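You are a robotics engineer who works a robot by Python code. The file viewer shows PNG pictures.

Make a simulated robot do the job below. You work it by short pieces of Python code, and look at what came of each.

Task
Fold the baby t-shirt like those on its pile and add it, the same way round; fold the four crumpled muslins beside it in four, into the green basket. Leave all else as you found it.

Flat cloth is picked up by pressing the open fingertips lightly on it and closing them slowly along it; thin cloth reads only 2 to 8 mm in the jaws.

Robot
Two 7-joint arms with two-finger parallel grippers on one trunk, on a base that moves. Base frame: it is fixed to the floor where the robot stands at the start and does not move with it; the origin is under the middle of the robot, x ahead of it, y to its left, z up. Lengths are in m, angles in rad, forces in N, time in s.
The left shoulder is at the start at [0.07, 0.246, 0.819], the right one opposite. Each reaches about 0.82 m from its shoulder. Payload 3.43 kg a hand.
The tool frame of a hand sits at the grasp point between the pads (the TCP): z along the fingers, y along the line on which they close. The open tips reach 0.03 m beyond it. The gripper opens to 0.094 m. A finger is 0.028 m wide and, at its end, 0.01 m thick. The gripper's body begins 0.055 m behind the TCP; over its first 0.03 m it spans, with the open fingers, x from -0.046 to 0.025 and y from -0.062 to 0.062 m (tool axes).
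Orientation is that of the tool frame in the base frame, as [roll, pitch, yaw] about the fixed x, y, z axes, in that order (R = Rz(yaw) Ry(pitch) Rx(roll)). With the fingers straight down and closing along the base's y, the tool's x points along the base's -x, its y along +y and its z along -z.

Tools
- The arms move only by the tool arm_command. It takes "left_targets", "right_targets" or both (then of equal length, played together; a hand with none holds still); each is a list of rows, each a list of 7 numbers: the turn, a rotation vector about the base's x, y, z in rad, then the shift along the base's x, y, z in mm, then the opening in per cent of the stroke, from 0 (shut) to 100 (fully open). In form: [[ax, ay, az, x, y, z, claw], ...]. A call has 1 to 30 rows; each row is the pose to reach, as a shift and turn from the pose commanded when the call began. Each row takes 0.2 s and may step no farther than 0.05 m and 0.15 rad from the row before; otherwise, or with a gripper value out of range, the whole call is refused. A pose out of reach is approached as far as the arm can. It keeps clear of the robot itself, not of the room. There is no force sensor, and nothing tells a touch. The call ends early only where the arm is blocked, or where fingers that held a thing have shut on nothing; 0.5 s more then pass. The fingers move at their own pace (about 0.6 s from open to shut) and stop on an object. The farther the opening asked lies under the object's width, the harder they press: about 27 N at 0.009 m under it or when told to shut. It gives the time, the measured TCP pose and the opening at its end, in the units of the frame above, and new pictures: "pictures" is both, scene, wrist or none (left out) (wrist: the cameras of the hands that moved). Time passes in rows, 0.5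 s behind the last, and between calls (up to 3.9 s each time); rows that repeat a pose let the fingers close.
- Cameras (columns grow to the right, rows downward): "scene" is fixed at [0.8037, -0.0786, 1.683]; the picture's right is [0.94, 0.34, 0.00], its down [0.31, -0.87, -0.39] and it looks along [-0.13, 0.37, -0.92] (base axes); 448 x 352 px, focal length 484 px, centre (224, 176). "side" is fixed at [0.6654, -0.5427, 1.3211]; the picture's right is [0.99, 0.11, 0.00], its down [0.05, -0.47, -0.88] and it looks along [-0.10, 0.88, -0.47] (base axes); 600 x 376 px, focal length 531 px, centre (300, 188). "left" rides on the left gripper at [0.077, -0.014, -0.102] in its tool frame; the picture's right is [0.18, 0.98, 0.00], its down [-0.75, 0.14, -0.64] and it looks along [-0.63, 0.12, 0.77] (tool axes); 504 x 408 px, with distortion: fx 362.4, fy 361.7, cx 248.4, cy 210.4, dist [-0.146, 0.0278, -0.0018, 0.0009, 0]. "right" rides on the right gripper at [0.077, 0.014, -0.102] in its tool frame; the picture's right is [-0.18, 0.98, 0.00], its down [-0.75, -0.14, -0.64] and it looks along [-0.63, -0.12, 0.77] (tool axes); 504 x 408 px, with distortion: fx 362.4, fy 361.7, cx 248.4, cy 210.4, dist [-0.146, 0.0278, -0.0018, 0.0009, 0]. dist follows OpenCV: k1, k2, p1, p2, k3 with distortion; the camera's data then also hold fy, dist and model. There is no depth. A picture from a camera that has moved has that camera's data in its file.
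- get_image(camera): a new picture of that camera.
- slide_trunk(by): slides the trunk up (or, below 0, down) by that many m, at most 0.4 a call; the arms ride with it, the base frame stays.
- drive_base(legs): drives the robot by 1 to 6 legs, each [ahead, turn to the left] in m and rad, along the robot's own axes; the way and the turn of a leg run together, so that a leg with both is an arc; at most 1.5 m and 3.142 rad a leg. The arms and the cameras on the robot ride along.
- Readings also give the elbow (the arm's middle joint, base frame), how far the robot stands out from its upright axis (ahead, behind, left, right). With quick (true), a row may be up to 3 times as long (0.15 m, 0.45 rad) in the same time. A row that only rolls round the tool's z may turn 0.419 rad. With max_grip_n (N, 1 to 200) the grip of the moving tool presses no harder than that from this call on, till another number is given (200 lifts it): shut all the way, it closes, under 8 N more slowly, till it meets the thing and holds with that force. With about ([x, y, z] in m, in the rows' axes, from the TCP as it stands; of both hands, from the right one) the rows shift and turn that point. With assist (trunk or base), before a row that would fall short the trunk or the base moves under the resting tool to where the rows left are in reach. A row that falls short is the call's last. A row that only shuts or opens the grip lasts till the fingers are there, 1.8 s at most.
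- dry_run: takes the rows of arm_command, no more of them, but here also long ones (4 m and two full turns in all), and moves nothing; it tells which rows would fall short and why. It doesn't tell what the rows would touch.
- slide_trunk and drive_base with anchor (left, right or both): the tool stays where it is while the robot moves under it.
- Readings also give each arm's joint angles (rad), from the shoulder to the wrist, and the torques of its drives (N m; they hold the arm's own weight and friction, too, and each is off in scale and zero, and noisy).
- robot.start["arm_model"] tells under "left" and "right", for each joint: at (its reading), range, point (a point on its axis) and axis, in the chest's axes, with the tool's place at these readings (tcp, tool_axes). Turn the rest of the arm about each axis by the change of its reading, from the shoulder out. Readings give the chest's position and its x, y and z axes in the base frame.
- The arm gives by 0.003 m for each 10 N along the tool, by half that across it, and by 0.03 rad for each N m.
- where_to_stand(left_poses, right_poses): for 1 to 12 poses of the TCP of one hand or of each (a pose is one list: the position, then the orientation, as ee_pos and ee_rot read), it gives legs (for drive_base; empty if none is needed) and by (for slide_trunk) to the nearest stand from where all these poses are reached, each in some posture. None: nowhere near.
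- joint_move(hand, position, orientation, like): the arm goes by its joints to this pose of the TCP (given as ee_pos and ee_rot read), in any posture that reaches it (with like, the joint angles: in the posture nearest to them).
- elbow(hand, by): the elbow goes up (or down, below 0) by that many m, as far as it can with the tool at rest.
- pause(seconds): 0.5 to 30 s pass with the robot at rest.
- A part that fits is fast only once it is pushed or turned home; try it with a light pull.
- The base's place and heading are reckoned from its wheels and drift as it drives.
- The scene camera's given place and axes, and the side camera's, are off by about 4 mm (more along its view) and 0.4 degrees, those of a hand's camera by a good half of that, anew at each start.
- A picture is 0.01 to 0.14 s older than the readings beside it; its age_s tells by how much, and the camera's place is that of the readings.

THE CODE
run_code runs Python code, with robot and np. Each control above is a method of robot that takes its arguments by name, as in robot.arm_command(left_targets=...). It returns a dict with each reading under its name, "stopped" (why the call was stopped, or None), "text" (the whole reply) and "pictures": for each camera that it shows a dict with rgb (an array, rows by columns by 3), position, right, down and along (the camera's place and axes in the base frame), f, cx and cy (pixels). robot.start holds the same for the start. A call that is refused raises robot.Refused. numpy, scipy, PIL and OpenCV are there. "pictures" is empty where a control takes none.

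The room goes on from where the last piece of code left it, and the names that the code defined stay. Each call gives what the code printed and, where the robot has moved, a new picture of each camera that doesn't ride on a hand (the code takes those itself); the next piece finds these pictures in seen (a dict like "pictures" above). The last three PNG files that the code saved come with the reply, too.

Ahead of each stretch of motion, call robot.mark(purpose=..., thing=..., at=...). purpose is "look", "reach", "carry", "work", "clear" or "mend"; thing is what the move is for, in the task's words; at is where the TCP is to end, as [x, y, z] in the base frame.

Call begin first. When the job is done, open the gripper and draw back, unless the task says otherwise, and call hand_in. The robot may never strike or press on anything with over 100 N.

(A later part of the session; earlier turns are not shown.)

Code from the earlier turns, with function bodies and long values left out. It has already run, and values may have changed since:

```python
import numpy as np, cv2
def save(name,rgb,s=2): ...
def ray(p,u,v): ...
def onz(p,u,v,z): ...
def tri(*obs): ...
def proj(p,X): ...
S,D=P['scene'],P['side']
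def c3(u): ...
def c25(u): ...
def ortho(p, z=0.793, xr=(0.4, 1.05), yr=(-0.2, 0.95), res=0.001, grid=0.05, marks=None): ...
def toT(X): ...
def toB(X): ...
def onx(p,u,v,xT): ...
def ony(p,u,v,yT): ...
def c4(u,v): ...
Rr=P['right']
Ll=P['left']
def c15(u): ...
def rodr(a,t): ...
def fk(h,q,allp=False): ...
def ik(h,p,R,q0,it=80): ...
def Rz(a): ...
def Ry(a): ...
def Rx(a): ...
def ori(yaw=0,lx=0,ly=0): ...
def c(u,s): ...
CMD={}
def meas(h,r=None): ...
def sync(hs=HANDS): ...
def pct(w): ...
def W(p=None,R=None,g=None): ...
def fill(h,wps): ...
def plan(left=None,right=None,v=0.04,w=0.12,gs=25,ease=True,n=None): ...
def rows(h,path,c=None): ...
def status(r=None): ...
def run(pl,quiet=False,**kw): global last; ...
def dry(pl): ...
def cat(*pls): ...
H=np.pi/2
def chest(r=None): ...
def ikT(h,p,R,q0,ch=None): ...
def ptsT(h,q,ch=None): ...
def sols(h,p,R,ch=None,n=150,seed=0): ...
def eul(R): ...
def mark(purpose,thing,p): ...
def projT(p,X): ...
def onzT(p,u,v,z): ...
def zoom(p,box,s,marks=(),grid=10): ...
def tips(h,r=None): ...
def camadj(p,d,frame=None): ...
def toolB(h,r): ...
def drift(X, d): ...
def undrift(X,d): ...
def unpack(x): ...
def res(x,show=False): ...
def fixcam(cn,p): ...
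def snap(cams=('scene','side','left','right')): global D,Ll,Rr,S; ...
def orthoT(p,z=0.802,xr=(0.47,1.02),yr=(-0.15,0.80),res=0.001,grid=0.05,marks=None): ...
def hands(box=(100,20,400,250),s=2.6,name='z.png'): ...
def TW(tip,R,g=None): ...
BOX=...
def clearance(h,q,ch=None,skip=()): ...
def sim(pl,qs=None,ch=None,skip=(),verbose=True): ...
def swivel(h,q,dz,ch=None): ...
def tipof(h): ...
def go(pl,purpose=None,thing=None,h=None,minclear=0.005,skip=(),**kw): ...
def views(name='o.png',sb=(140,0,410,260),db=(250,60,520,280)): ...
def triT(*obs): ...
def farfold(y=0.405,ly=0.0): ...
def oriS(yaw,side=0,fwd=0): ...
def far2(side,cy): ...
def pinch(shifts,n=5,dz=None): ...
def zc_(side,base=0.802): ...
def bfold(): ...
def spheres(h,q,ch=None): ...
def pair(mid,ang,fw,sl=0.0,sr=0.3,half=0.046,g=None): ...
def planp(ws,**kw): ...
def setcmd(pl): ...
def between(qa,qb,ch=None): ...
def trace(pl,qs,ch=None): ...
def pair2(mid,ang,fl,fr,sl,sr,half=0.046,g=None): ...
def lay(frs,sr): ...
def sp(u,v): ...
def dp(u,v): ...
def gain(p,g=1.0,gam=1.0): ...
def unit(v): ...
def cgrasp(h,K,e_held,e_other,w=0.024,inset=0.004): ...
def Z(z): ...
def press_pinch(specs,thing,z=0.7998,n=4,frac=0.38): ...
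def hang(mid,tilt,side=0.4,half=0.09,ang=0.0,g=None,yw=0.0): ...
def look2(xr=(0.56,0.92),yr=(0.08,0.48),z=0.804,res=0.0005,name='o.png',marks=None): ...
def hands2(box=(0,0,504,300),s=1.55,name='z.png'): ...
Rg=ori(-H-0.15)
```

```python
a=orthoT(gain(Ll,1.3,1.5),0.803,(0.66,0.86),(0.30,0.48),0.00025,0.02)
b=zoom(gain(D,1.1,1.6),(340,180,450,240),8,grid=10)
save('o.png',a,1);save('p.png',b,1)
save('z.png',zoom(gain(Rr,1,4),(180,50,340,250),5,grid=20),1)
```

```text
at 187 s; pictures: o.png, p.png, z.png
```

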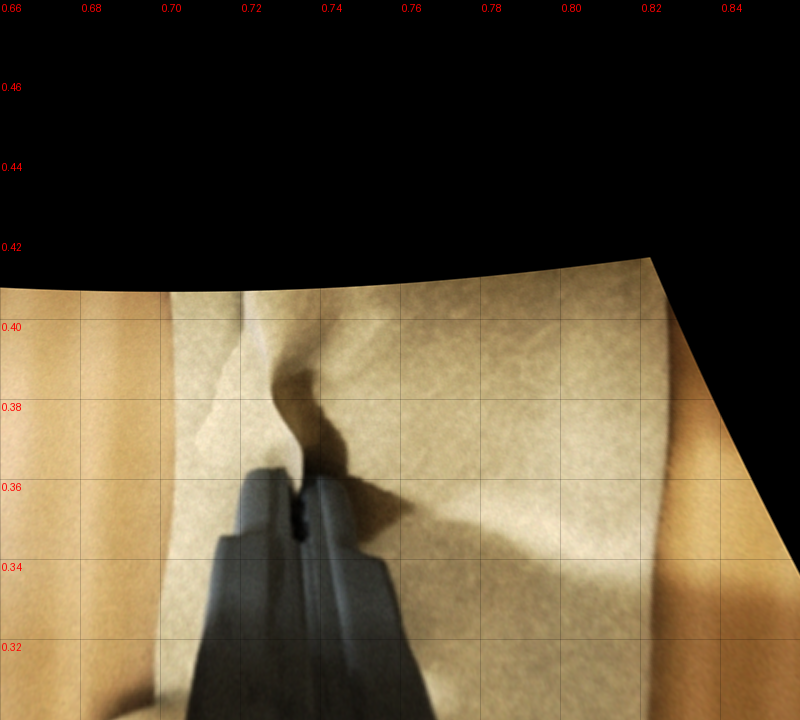

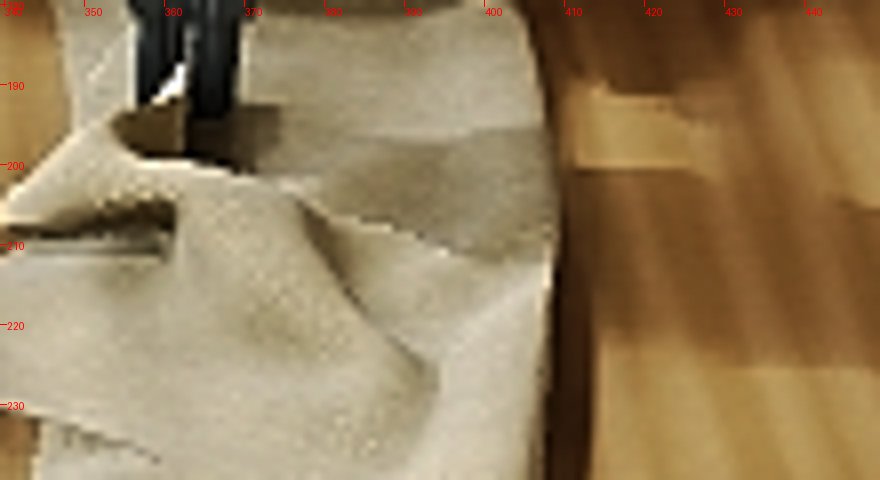

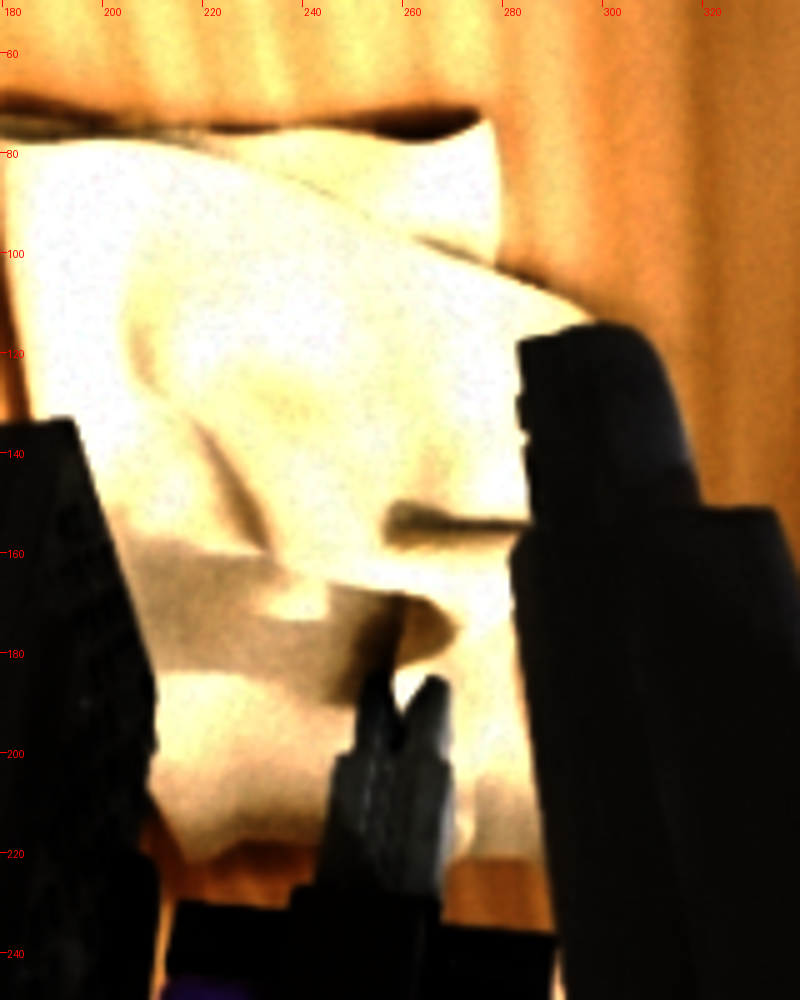

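```python
KL=(0.702,0.437);KR=(0.683,0.165)
cL,dL,yL=cgrasp('left',KL,(-0.06,-1),(1,-0.06),w=0.035,inset=0.011)
cR,dR,yR=cgrasp('right',KR,(0.06,1),(1,-0.08),w=0.035,inset=0.011)
print(cL,dL,yL,cR,dR,yR)
y0=-H-0.15
lw=[TW((0.755,0.353,0.865),ori(y0,0.1,-0.05),0),TW((0.815,0.36,0.895),ori(y0,0.3,-0.15),0),TW((0.885,0.37,0.855),ori(y0,0.5,-0.25),0)]
pl=plan(left=lw,v=0.035)
keep=dict(CMD);setcmd(pl)
pl2=plan(left=[TW((0.888,0.37,0.86),ori(y0,0.5,-0.25),37)],gs=20,ease=False)
CMD.update(keep)
go(cat(pl,pl2),'mend','beige muslin')
pl=plan(left=[TW((0.85,0.385,0.915),ori(y0-0.15,0.35,-0.2),37),TW(cL+Z(0.87),ori(yL,0,-0.04),37)],
        right=[TW((0.68,0.12,0.97),ori(H+0.3,0.1,0.15),37),TW(cR+Z(0.87),ori(yR,0,0.04),37)],v=0.04)
go(pl,'reach','beige muslin')
snap();views('o.png');look2(name='p.png');hands2()
```

```text
[0.72090938 0.41567665 0.        ] [ 0.66348717 -0.74818766  0.        ] -2.416122645313553 [0.70451046 0.18369626 0.        ] [0.75475281 0.65600929 0.        ] 2.2863154197756224
left end q [ 2.2   0.22  0.64  1.61 -1.12 -0.51 -0.43] max ik err 0.0 elbow [0.57 0.61 1.23] clear (0.002, 'shelf', 'fore', 8)
Traceback (most recent call last):
  File "code91", line 11, in <module>
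    go(cat(pl,pl2),'mend','beige muslin')
    ~~^^^^^^^^^^^^^^^^^^^^^^^^^^^^^^^^^^^
  File "code26", line 7, in go
    raise RuntimeError('NOT RUN: %s clear %s'%(d['text'],w_))
RuntimeError: NOT RUN: every row is in reach clear 0.002
at 187 s; pictures: scene, side
```

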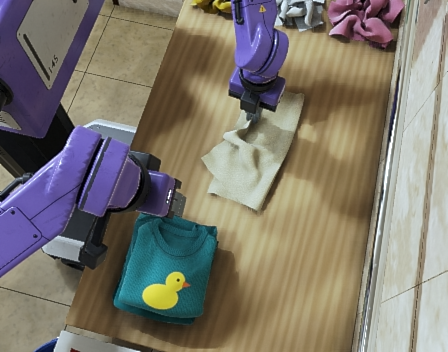

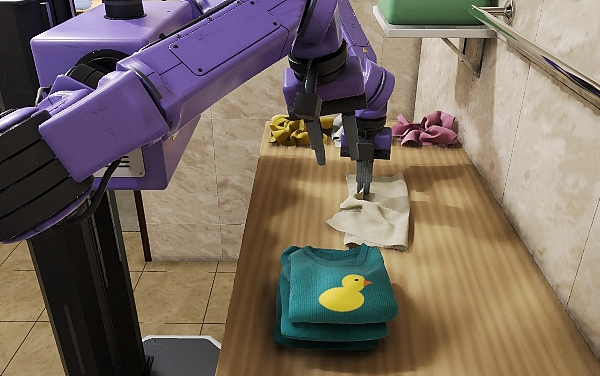

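```python
lw=[TW((0.755,0.353,0.865),ori(y0,0.15,0),0),TW((0.815,0.36,0.895),ori(y0,0.4,0),0),TW((0.885,0.368,0.855),ori(y0,0.65,0),0)]
pl=plan(left=lw,v=0.035)
keep=dict(CMD);setcmd(pl)
pl2=plan(left=[TW((0.888,0.368,0.86),ori(y0,0.65,0),37)],gs=20,ease=False)
CMD.update(keep)
go(cat(pl,pl2),'mend','beige muslin')
pl=plan(left=[TW((0.85,0.38,0.915),ori(y0-0.15,0.5,0),37),TW(cL+Z(0.87),ori(yL,0.05,0),37)],
        right=[TW((0.68,0.12,0.97),ori(H+0.3,0.1,0.15),37),TW(cR+Z(0.87),ori(yR,0,0.04),37)],v=0.04)
go(pl,'reach','beige muslin')
snap();views('o.png');look2(name='p.png');hands2()
```

```text
left end q [ 2.34 -0.12  0.46  1.65 -1.32 -0.51  0.01] max ik err 0.0002 elbow [0.55 0.52 1.26] clear (0.059, 'shelf', 'cam', 3)
left T [0.8697 0.3678 0.8845] err mm [-0.1 -0.2  0.6] rot err 0.006 w 0.0346 q [ 2.34 -0.13  0.46  1.64 -1.3  -0.51  0.01] elb [0.55 0.51 1.26]
right T [0.654  0.0523 1.0491] err mm [-0.1 -0.3  0.6] rot err 0.004 w 0.033 q [ 2.62  1.44  0.98  2.25 -0.57 -1.85 -0.14] elb [ 0.38 -0.21  1.13]
chest [0.263 0.314 1.08 ] t 188.8 stopped None
left end q [ 2.33  0.4   0.78  1.93 -0.71 -1.16 -1.02] max ik err 0.0 elbow [0.54 0.66 1.25] clear (0.013, 'shelf', 'cam', 5)
right end q [ 2.1   0.74  1.02  2.02 -0.85 -1.45 -0.73] max ik err 0.0 elbow [ 0.55 -0.11  1.18] clear (0.073, 'pile', 'body', 9)
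between arms (0.109, 'body', 'body', 9)
left T [0.7194 0.4153 0.9009] err mm [ 0.  -0.3  0.9] rot err 0.003 w 0.0346 q [ 2.32  0.41  0.78  1.92 -0.71 -1.17 -1.01] elb [0.54 0.66 1.25]
right T [0.704  0.1825 0.9001] err mm [-0.5 -0.   0.1] rot err 0.008 w 0.033 q [ 2.09  0.74  1.03  2.02 -0.85 -1.46 -0.74] elb [ 0.54 -0.11  1.18]
chest [0.263 0.314 1.081] t 191.2 stopped None
at 191 s; pictures: scene, side, o.png, p.png, z.png
```

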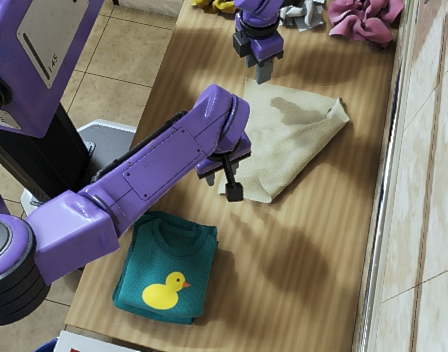

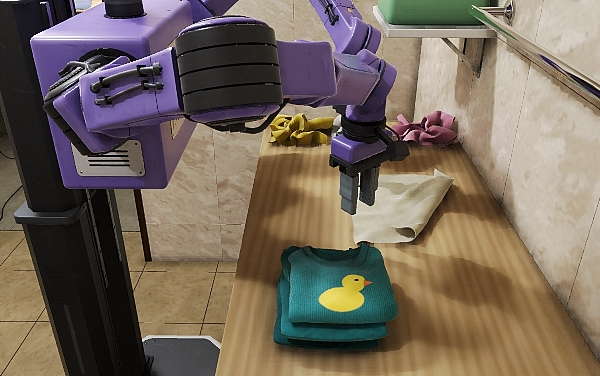

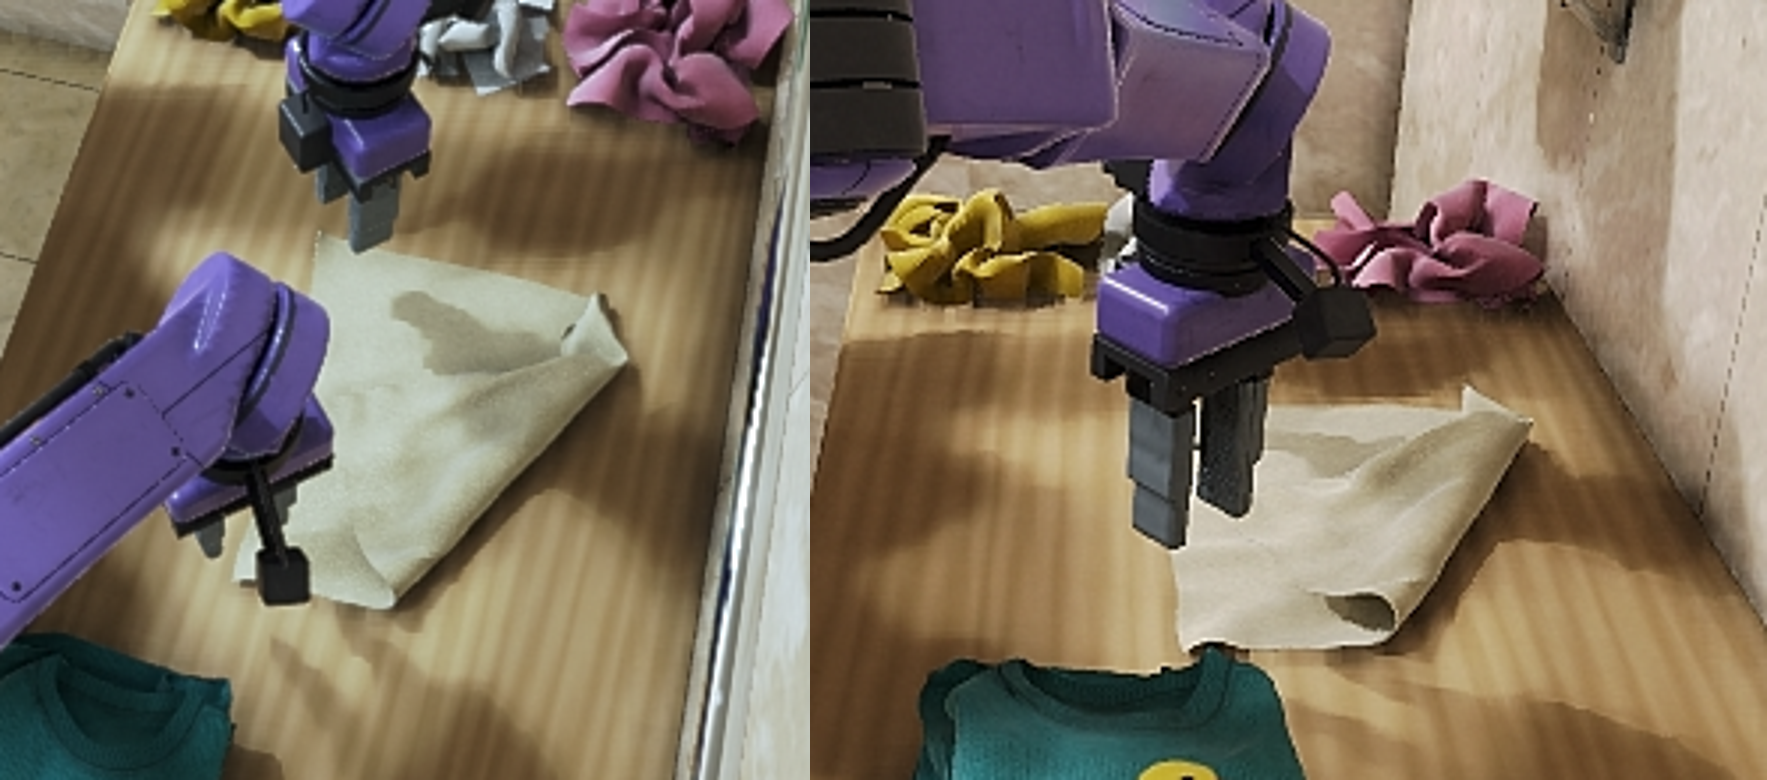

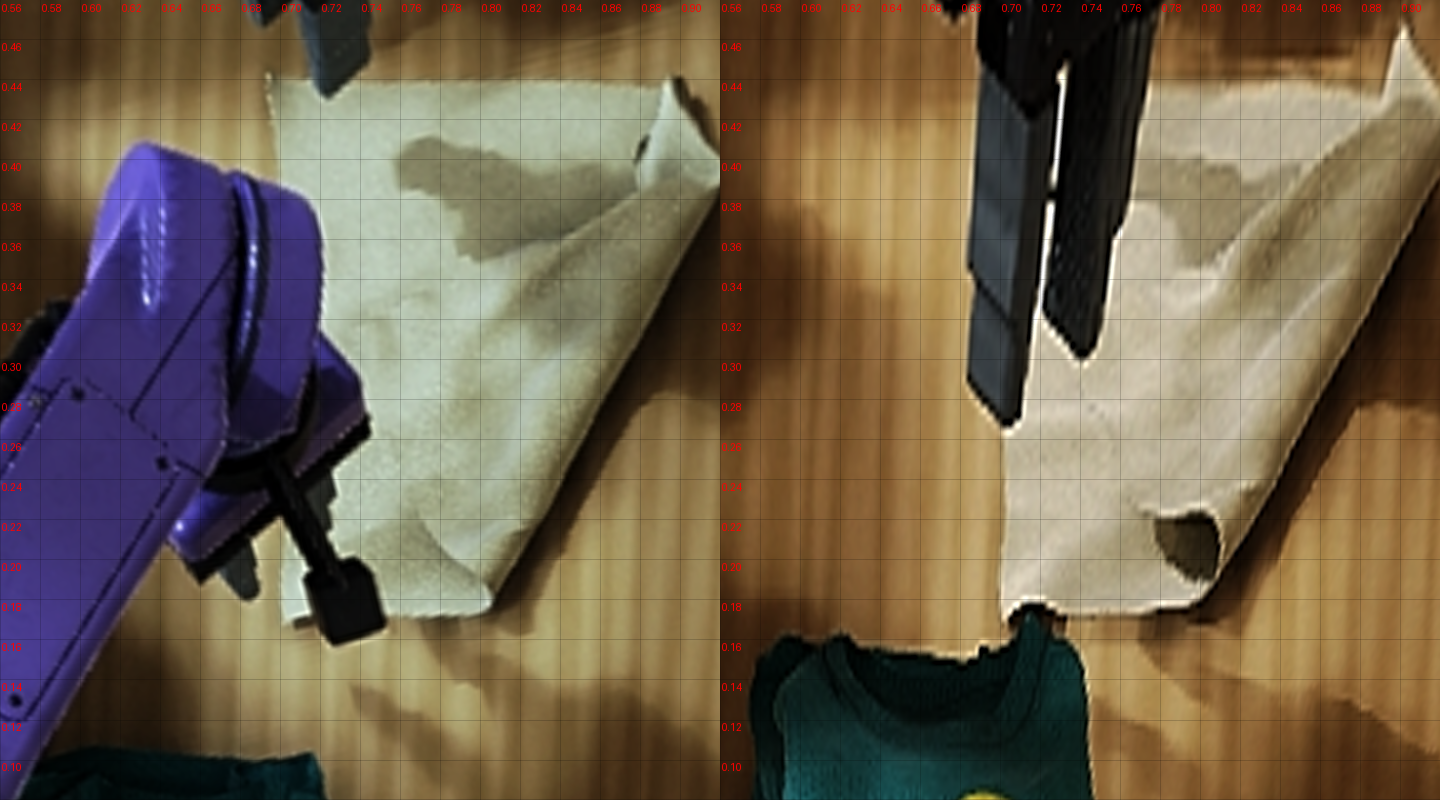

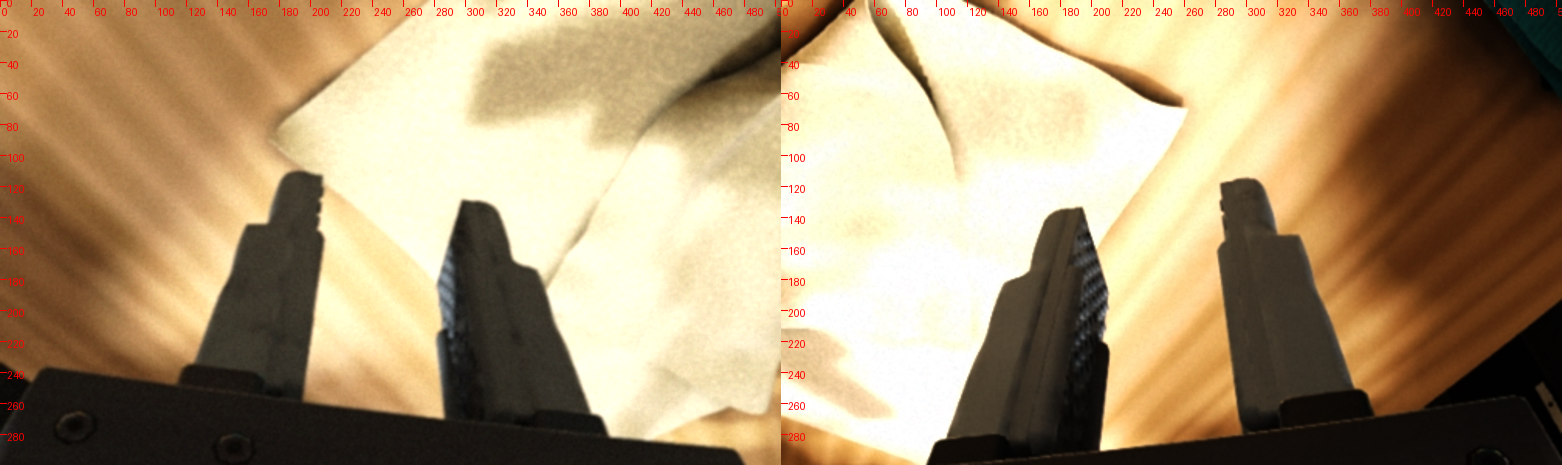

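```python
a=orthoT(gain(Ll,0.95,2.0),0.802,(0.66,0.82),(0.34,0.48),0.00025,0.02)
b=orthoT(gain(Rr,1,4),0.802,(0.66,0.82),(0.14,0.28),0.00025,0.02)
save('o.png',np.hstack([a,b]),1)
print(onzT(Ll,173,88,0.803),onzT(Rr,262,68,0.804))
```

```text
[0.69124291 0.44226668 0.803     ] [0.70261942 0.16987037 0.804     ]
at 191 s; pictures: o.png
```

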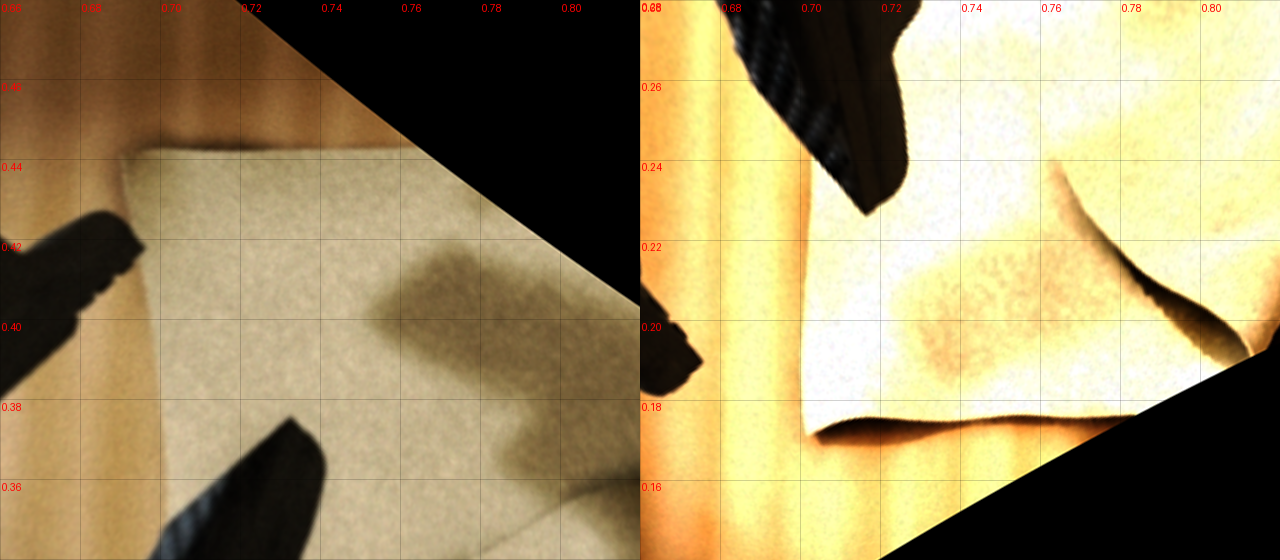

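```python
def corner_pinch(spec,thing,z=0.7995,w=0.035,inset=0.011,lean=None):
    """spec: hand->(K,e_held,e_other). descend, press, close"""
    G={};out={}
    for h,(K,eh,eo) in spec.items():
        c,d,y=cgrasp(h,K,eh,eo,w=w,inset=inset);l=(lean or {}).get(h,(0,0))
        G[h]=(c,d,ori(y,*l));out[h]=(c,d,y)
    g=w/0.00094
    p1=plan(**{h:[TW(c+Z(0.83),R,g),TW(c+Z(0.807+0.014*abs(R[2,0])),R,g)] for h,(c,d,R) in G.items()},v=0.028)
    keep=dict(CMD);setcmd(p1)
    p2=plan(**{h:[TW(c+Z(z+0.014*abs(R[2,0])),R)] for h,(c,d,R) in G.items()},v=0.005,ease=False);setcmd(p2)
    p3=pinch({h:d*0.42*w for h,(c,d,R) in G.items()},n=6)
    CMD.update(keep)
    go(cat(p1,p2,p3),'reach',thing)
    return out
GP=corner_pinch({'left':((0.691,0.442),(0.12,-1),(1,0)),'right':((0.701,0.171),(0.02,1),(1,0.03))},'beige muslin')
print(GP)
snap();hands2()
```

```text
left end q [ 2.17  0.33  0.72  1.85 -0.79 -1.04 -0.94] max ik err 0.0 elbow [0.57 0.64 1.22] clear (0.044, 'shelf', 'fore', 10)
right end q [ 1.91  0.59  1.01  1.86 -1.   -1.36 -0.81] max ik err 0.0 elbow [ 0.58 -0.07  1.15] clear (0.033, 'pile', 'body', 3)
between arms (0.086, 'body', 'body', 10)
left T [0.7221 0.4133 0.831 ] err mm [-1.2 -0.   1.5] rot err 0.005 w 0.0 q [ 2.17  0.32  0.72  1.85 -0.78 -1.04 -0.94] elb [0.57 0.64 1.22]
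right T [0.7305 0.2015 0.8319] err mm [-0.9 -0.2  2.4] rot err 0.005 w 0.0019 q [ 1.91  0.6   1.02  1.87 -1.   -1.36 -0.81] elb [ 0.58 -0.07  1.15]
chest [0.262 0.314 1.08 ] t 194.3 stopped None
{'left': (array([0.71231931, 0.42308606, 0.        ]), array([ 0.74804586, -0.66364704,  0.        ]), np.float64(-2.2964800271831756)), 'right': (array([0.72105159, 0.19125299, 0.        ]), array([0.70356467, 0.71063124, 0.        ]), np.float64(2.361191325634209))}
at 194 s; pictures: scene, side, z.png
```

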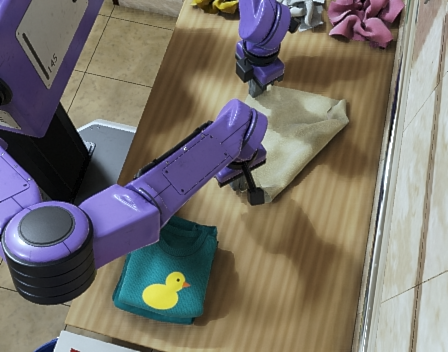

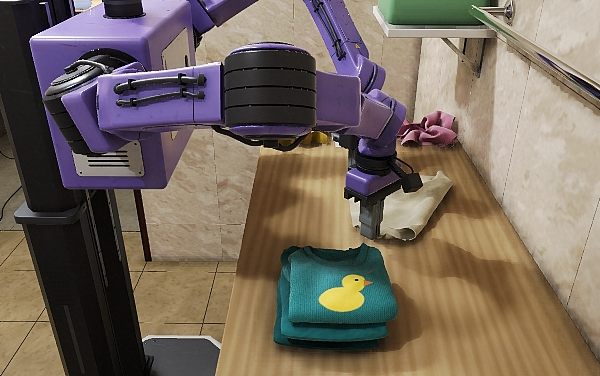

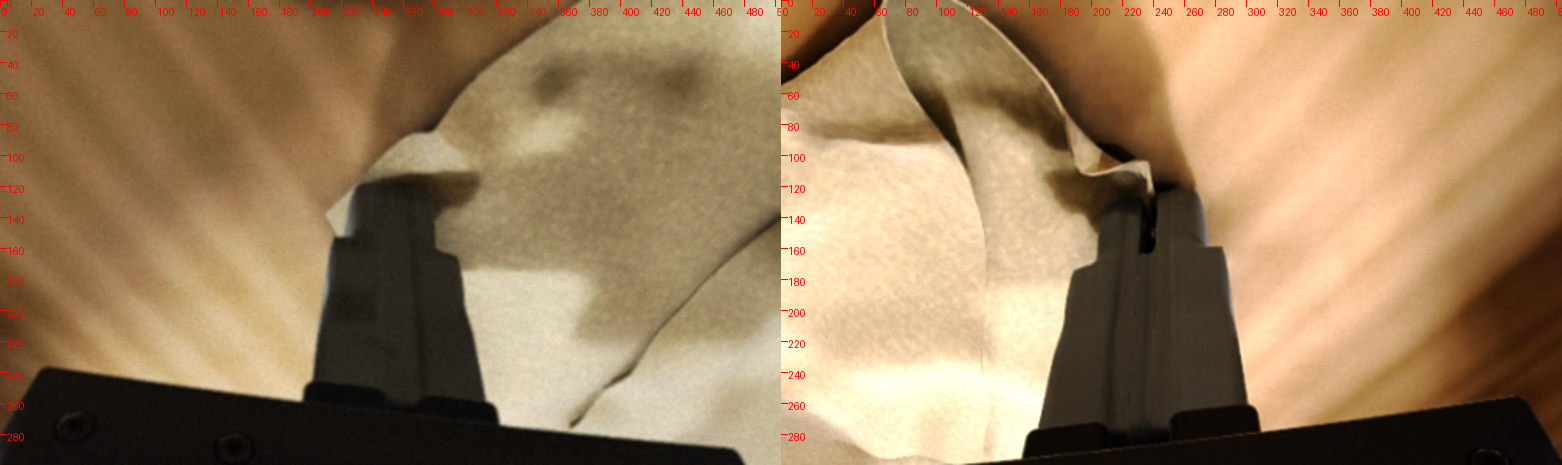

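```python
print(onzT(Ll,210,138,0.802))
c,d,y=GP['left'];t=tipof('left');print(t)
pl=plan(left=[TW((t[0],t[1],0.822),ori(y),0),TW((t[0],t[1],0.84),ori(y),37)],v=0.025,ease=False)
go(pl,'mend','beige muslin')
snap()
a=orthoT(gain(Ll,1.1,1.6),0.802,(0.66,0.82),(0.34,0.48),0.00025,0.02)
save('o.png',np.hstack([a,zoom(gain(Ll,1.1,1.5),(100,0,400,224),2.5,grid=20)]),1)
```

```text
[0.71190712 0.42583203 0.802     ]
[0.72331558 0.41333045 0.7995    ]
left end q [ 2.25  0.35  0.75  1.86 -0.69 -1.12 -0.95] max ik err 0.0001 elbow [0.56 0.64 1.24] clear (0.043, 'shelf', 'fore', 0)
left T [0.7221 0.413  0.8709] err mm [-1.2 -0.3  0.9] rot err 0.003 w 0.0352 q [ 2.26  0.35  0.74  1.87 -0.69 -1.12 -0.95] elb [0.56 0.64 1.24]
right T [0.7307 0.2016 0.8319] err mm [-0.6 -0.1  2.4] rot err 0.005 w 0.0019 q [ 1.91  0.6   1.02  1.87 -1.   -1.36 -0.81] elb [ 0.58 -0.07  1.15]
chest [0.262 0.314 1.08 ] t 195.4 stopped None
at 195 s; pictures: scene, side, o.png
```

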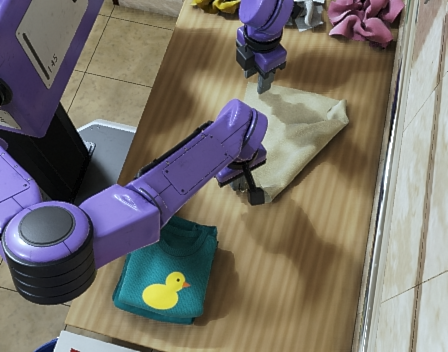

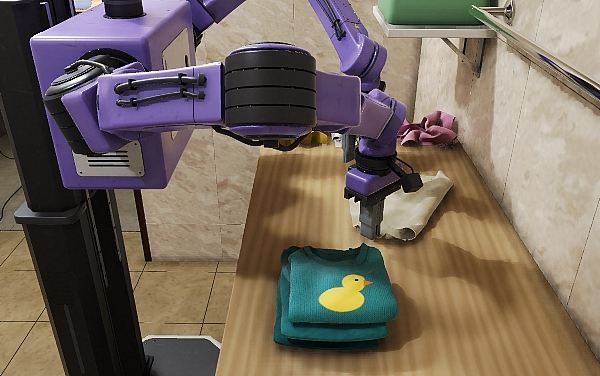

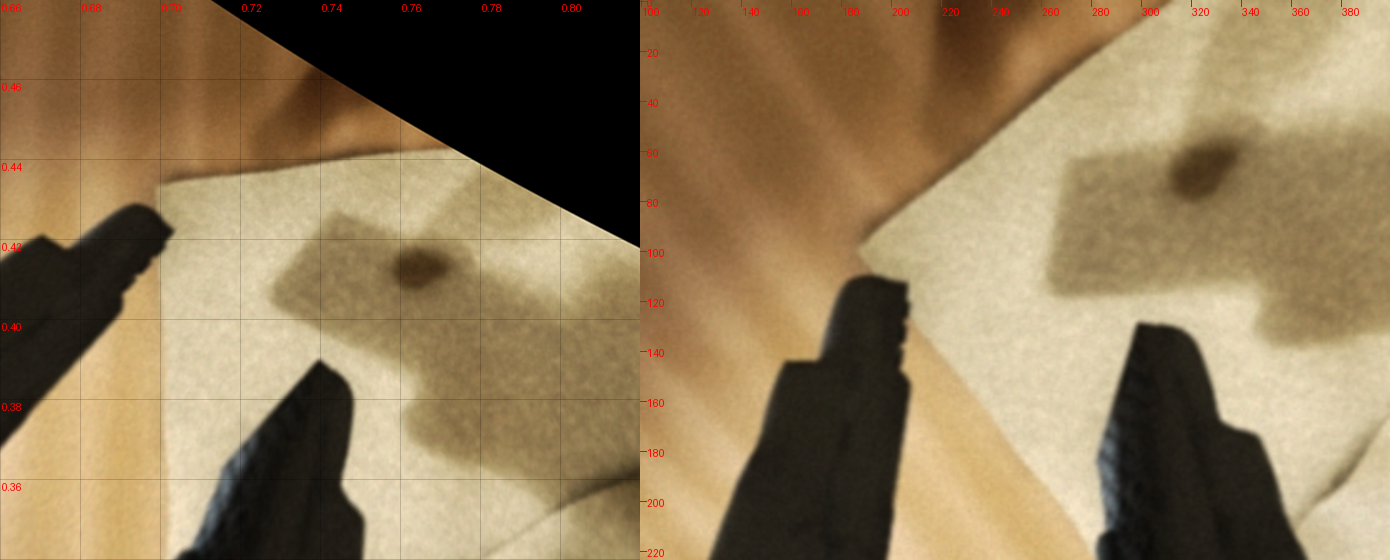

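```python
def corner_pinch(spec,thing,z=0.7986,w=0.036,inset=0.012,lean=None,out_lean=0.006,zs=(0.83,)):
    """spec: hand->(K,e_held,e_other). descend, press, close"""
    G={};out={}
    for h,(K,eh,eo) in spec.items():
        c,d,y=cgrasp(h,K,eh,eo,w=w,inset=inset);l=np.array((lean or {}).get(h,(0,0)),float)-out_lean*d[:2]
        G[h]=(c,d,ori(y,*l));out[h]=(c,d,y)
    g=w/0.00094
    p1=plan(**{h:[TW(c+Z(zz),R,g) for zz in zs]+[TW(c+Z(0.807+0.014*abs(R[2,0])),R,g)] for h,(c,d,R) in G.items()},v=0.028)
    keep=dict(CMD);setcmd(p1)
    p2=plan(**{h:[TW(c+Z(z+0.014*abs(R[2,0])),R)] for h,(c,d,R) in G.items()},v=0.005,ease=False);setcmd(p2)
    p3=pinch({h:d*0.42*w for h,(c,d,R) in G.items()},n=6)
    CMD.update(keep)
    go(cat(p1,p2,p3),'reach',thing)
    return out
GP.update(corner_pinch({'left':((0.699,0.433),(0.0,-1),(1,0.12))},'beige muslin',zs=(0.825,)))
print(GP)
snap();hands2()
```

```text
left end q [ 2.15  0.28  0.73  1.79 -0.75 -1.05 -0.96] max ik err 0.0 elbow [0.58 0.62 1.22] clear (0.04, 'shelf', 'fore', 9)
left T [0.7321 0.4027 0.8309] err mm [-0.8 -0.2  2.3] rot err 0.004 w 0.0016 q [ 2.15  0.29  0.74  1.79 -0.75 -1.06 -0.95] elb [0.58 0.63 1.22]
right T [0.7307 0.2015 0.8319] err mm [-0.7 -0.2  2.4] rot err 0.007 w 0.0019 q [ 1.91  0.6   1.02  1.87 -1.   -1.36 -0.81] elb [ 0.58 -0.07  1.15]
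chest [0.262 0.314 1.08 ] t 198.2 stopped None
{'left': (array([0.72144138, 0.41309059, 0.        ]), array([ 0.74804586, -0.66364704,  0.        ]), np.float64(-2.2964800271831756)), 'right': (array([0.72105159, 0.19125299, 0.        ]), array([0.70356467, 0.71063124, 0.        ]), np.float64(2.361191325634209))}
at 198 s; pictures: scene, side, z.png
```

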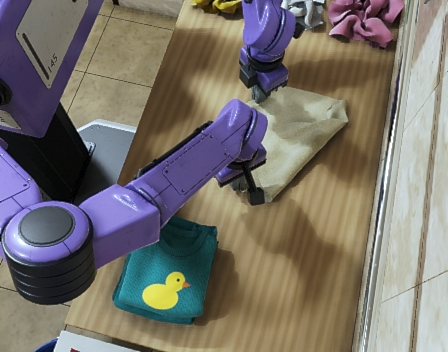

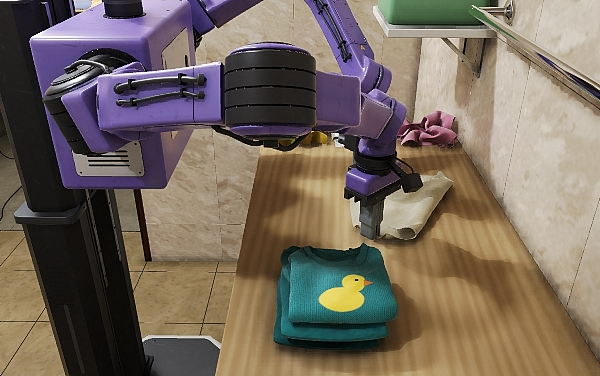

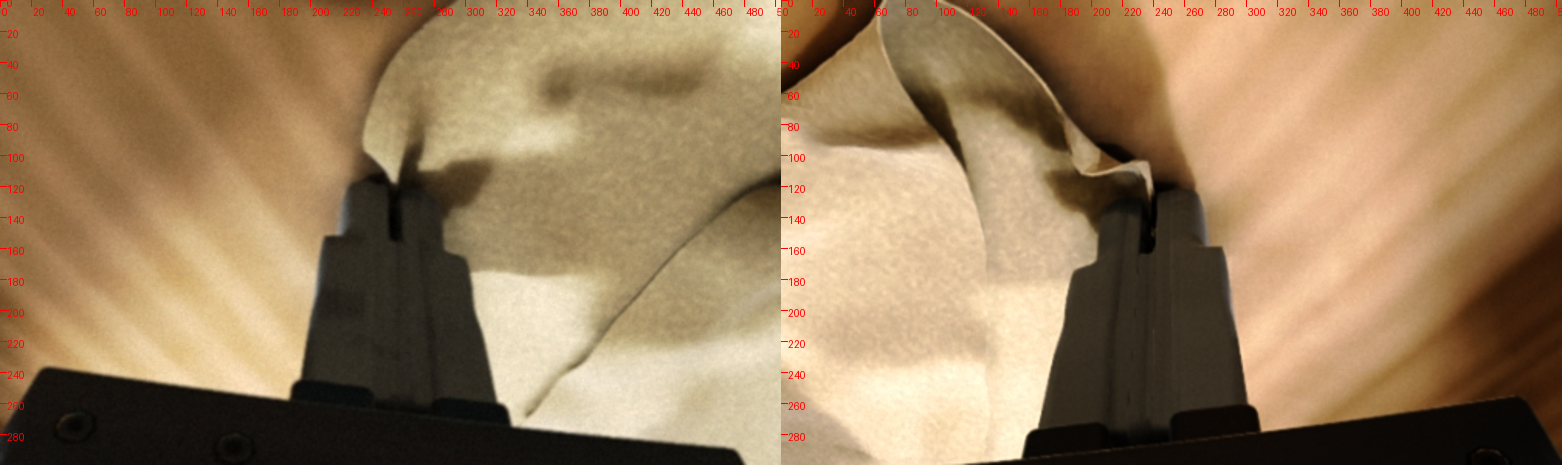

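```python
status();print(tipof('left'),tipof('right'))
```

```text
left T [0.7321 0.4027 0.8309] err mm [-0.8 -0.2  2.3] rot err 0.004 w 0.0016 q [ 2.15  0.29  0.74  1.79 -0.75 -1.06 -0.95] elb [0.58 0.63 1.22]
right T [0.7307 0.2015 0.8319] err mm [-0.7 -0.2  2.4] rot err 0.007 w 0.0019 q [ 1.91  0.6   1.02  1.87 -1.   -1.36 -0.81] elb [ 0.58 -0.07  1.15]
chest [0.262 0.314 1.08 ] t 198.2 stopped None
[0.73275183 0.40305625 0.7986    ] [0.73139399 0.20169927 0.7995    ]
at 198 s; pictures: none, as the robot has not moved
```

```python
ws=[hang((0.735,0.299,0.87),0.12,0.08,0.098,g=0,yw=0.62),hang((0.715,0.283,0.975),0.32,0.27,0.097,g=0,yw=0.3),hang((0.675,0.27,1.062),0.4,0.42,0.097,g=0,yw=0)]
go(planp(ws,v=0.035),'work','beige muslin')
snap();views('o.png');hands2()
```

```text
left end q [ 2.89  0.68  0.81  2.22 -0.56 -0.88 -0.35] max ik err 0.0 elbow [0.41 0.73 1.31] clear (0.039, 'shelf', 'cam', 3)
right end q [ 2.52  1.22  1.17  2.3  -0.74 -1.4  -0.17] max ik err 0.0 elbow [ 0.42 -0.19  1.18] clear (0.048, 'pile', 'body', 0)
between arms (0.081, 'body', 'body', 0)
left T [0.6641 0.3791 1.0884] err mm [-0.2 -0.1  1.2] rot err 0.004 w 0.0016 q [ 2.77  0.76  0.94  2.22 -0.65 -0.99 -0.22] elb [0.43 0.74 1.28]
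right T [0.6636 0.1609 1.0879] err mm [-0.8  0.1  0.7] rot err 0.004 w 0.0019 q [ 2.51  1.23  1.19  2.31 -0.74 -1.41 -0.16] elb [ 0.42 -0.19  1.17]
chest [0.263 0.314 1.079] t 200.8 stopped None
at 201 s; pictures: scene, side, o.png, z.png
```

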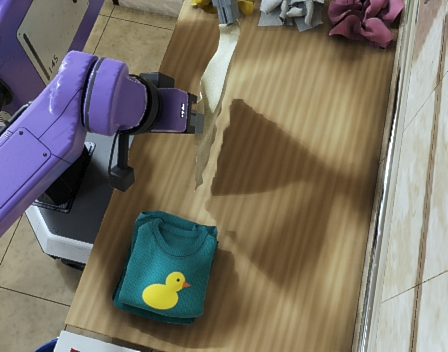

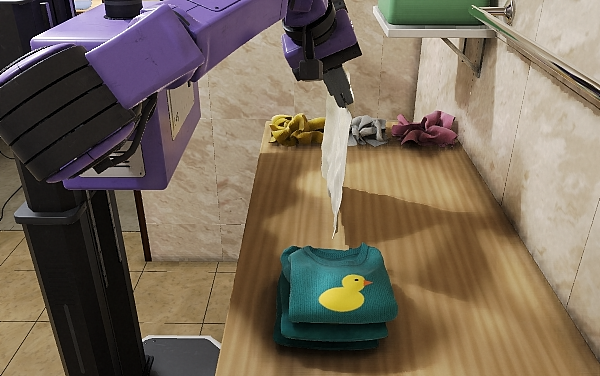

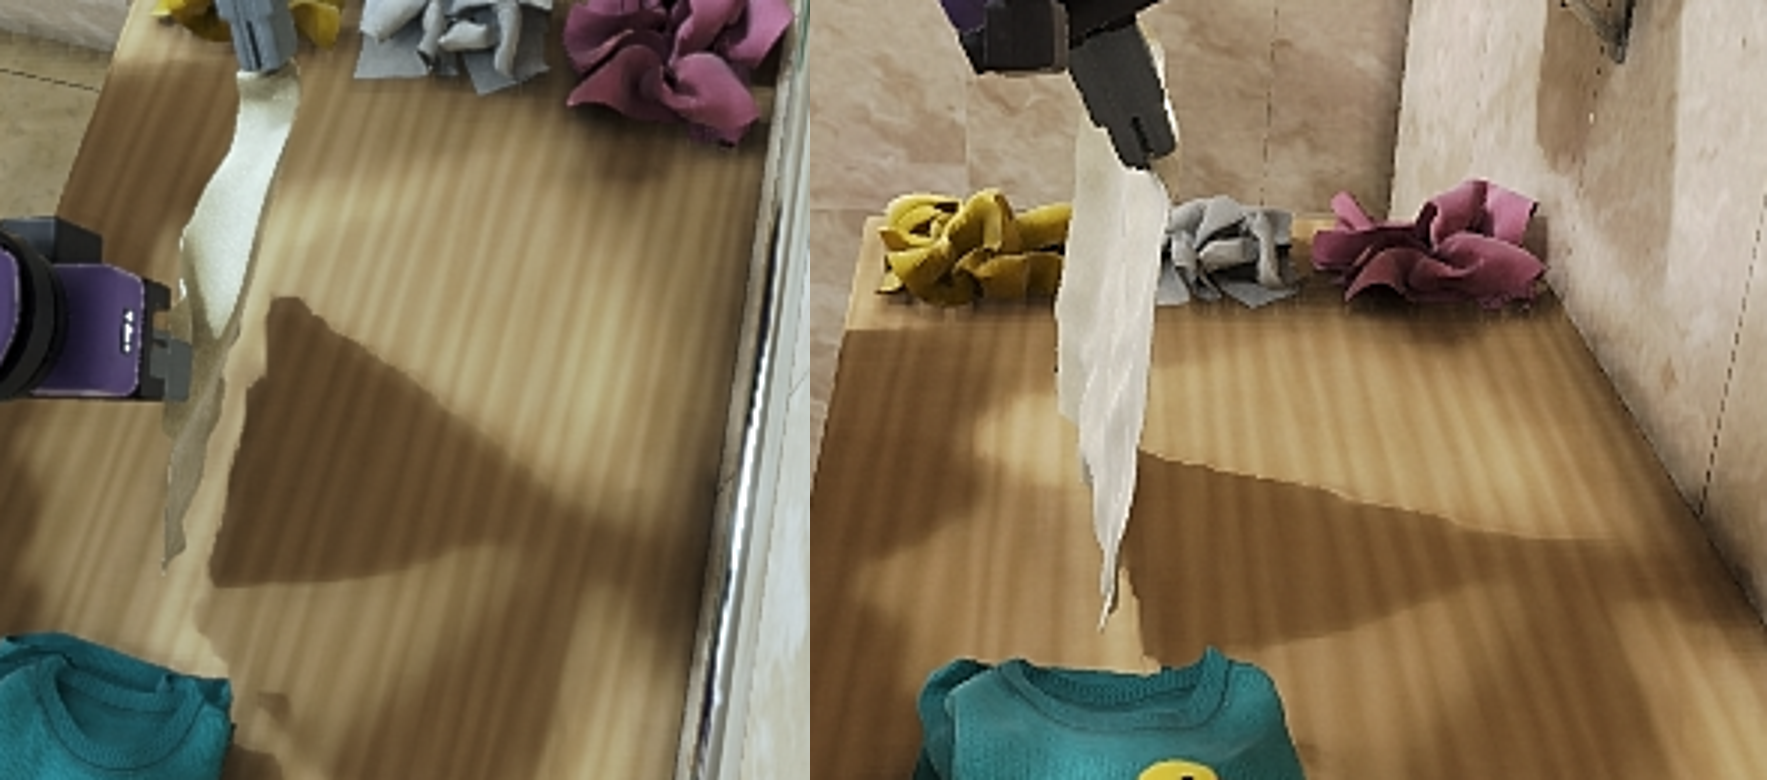

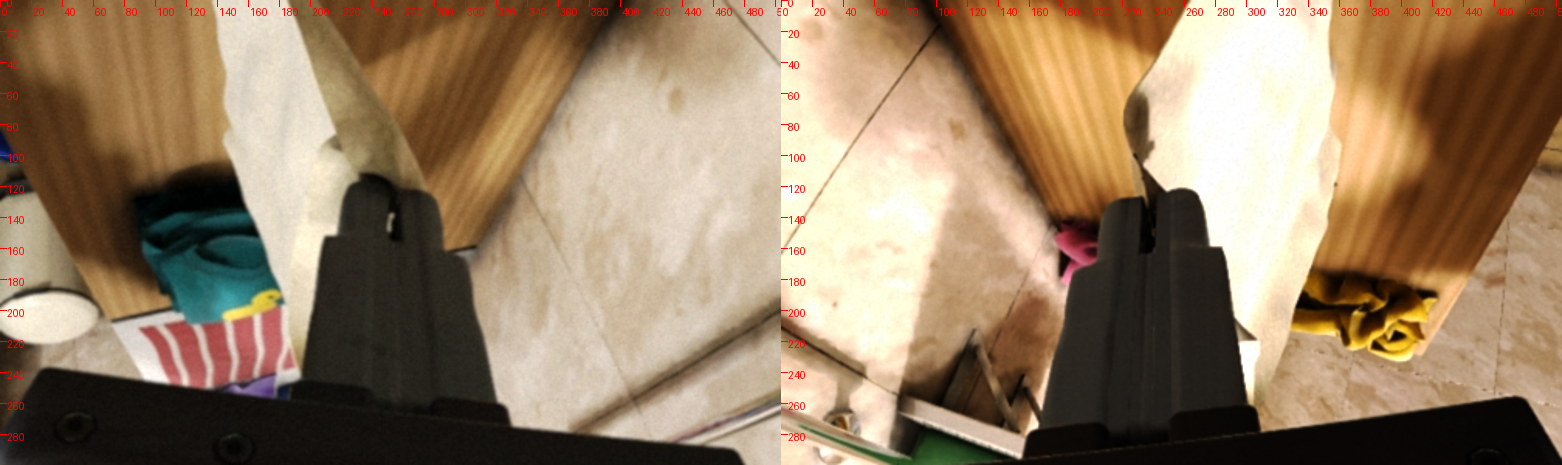

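```python
save('o.png',np.hstack([zoom(gain(S,1.2,1.3),(180,10,270,210),4,grid=10),zoom(gain(D,1.0,2),(305,85,375,245),5,grid=10)]),1)
save('z.png',np.hstack([zoom(gain(Rr,1,3),(200,100,380,300),4,grid=20),zoom(gain(Ll,1.2,1.5),(120,0,300,200),4,grid=20)]),1)
for nm,p in (('L',(0.665,0.405,0.825)),('R',(0.665,0.135,0.825))):
    print(nm,[np.round(projT(c,p),1) for c in (S,D,Ll,Rr)])
```

```text
L [array([228.8,  82.8]), array([329.2, 171.7]), array([-99., -99.]), array([346.3, 102.9])]
R [array([193.6, 200.7]), array([335.2, 244.6]), array([149.4, 103.4]), array([-99., -99.])]
at 201 s; pictures: o.png, z.png
```

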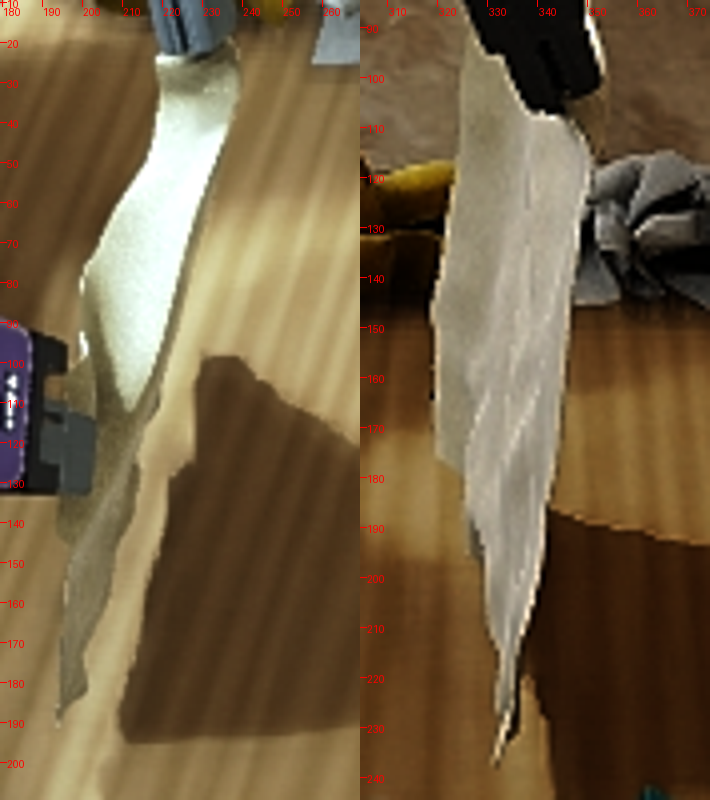

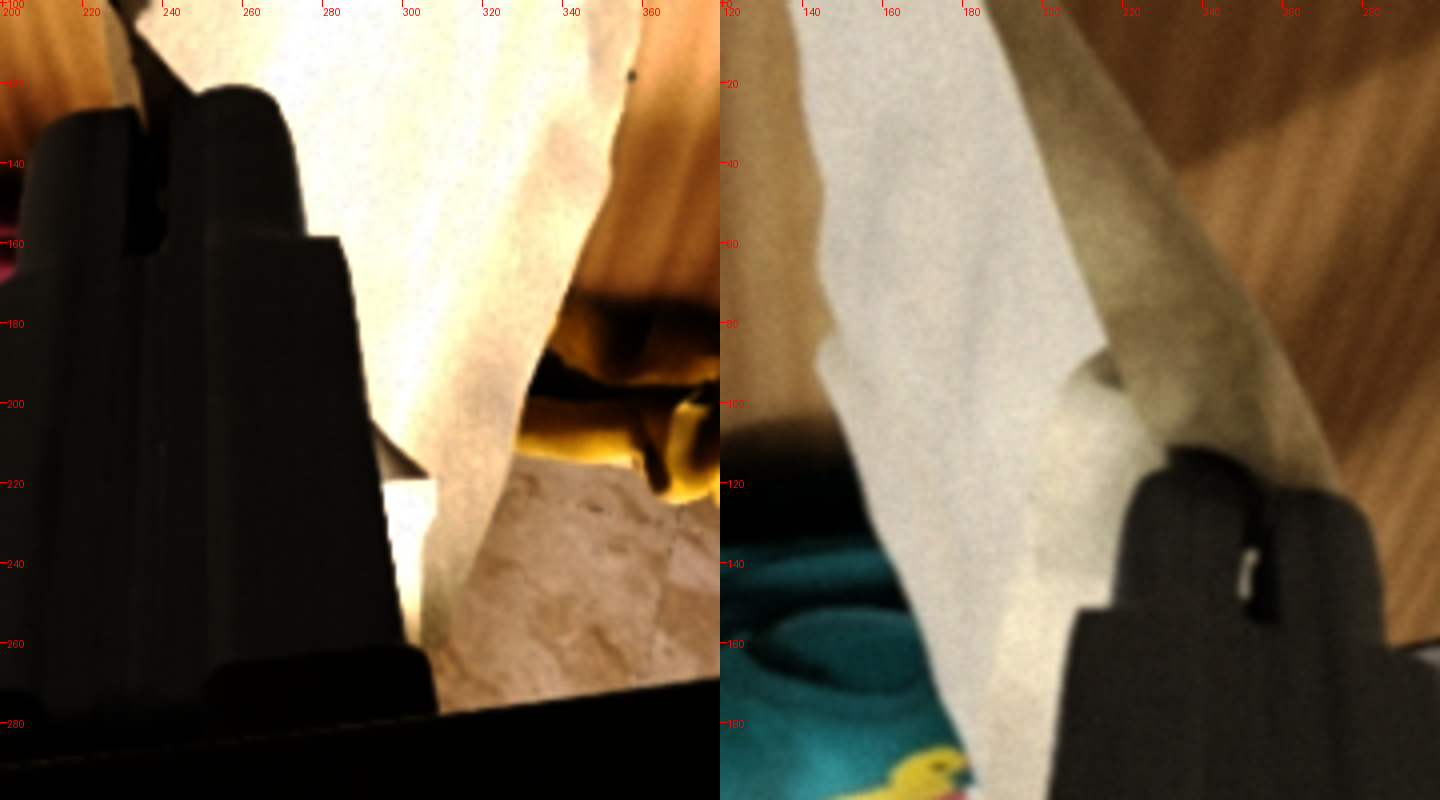

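```python
ws=[hang((0.69,0.28,1.04),0.4,0.42,0.097,g=0),hang((0.735,0.282,1.022),0.46,0.4,0.097,g=0),hang((0.79,0.282,0.965),0.55,0.33,0.097,g=0),hang((0.84,0.282,0.895),0.6,0.26,0.097,g=0)]
go(planp(ws,v=0.028),'work','beige muslin')
snap();views('o.png');look2(name='p.png');hands2()
```

```text
left end q [ 2.38  0.33  0.63  1.91 -1.53 -0.49  0.05] max ik err 0.0 elbow [0.54 0.64 1.26] clear (0.03, 'shelf', 'wrist', 9)
right end q [ 2.06  0.86  0.99  2.   -1.62 -0.9  -0.11] max ik err 0.0 elbow [ 0.53 -0.13  1.16] clear (0.058, 'pile', 'body', 9)
between arms (0.143, 'box', 'box', 9)
left T [0.8228 0.3865 0.9201] err mm [-0.8 -0.2  1.2] rot err 0.003 w 0.0016 q [ 2.34  0.38  0.68  1.92 -1.54 -0.55  0.05] elb [0.54 0.65 1.25]
right T [0.8229 0.1774 0.9197] err mm [-0.7  0.1  0.8] rot err 0.002 w 0.0019 q [ 2.07  0.86  0.98  2.   -1.61 -0.89 -0.11] elb [ 0.53 -0.13  1.17]
chest [0.263 0.314 1.08 ] t 206.2 stopped None
at 206 s; pictures: scene, side, o.png, p.png, z.png
```

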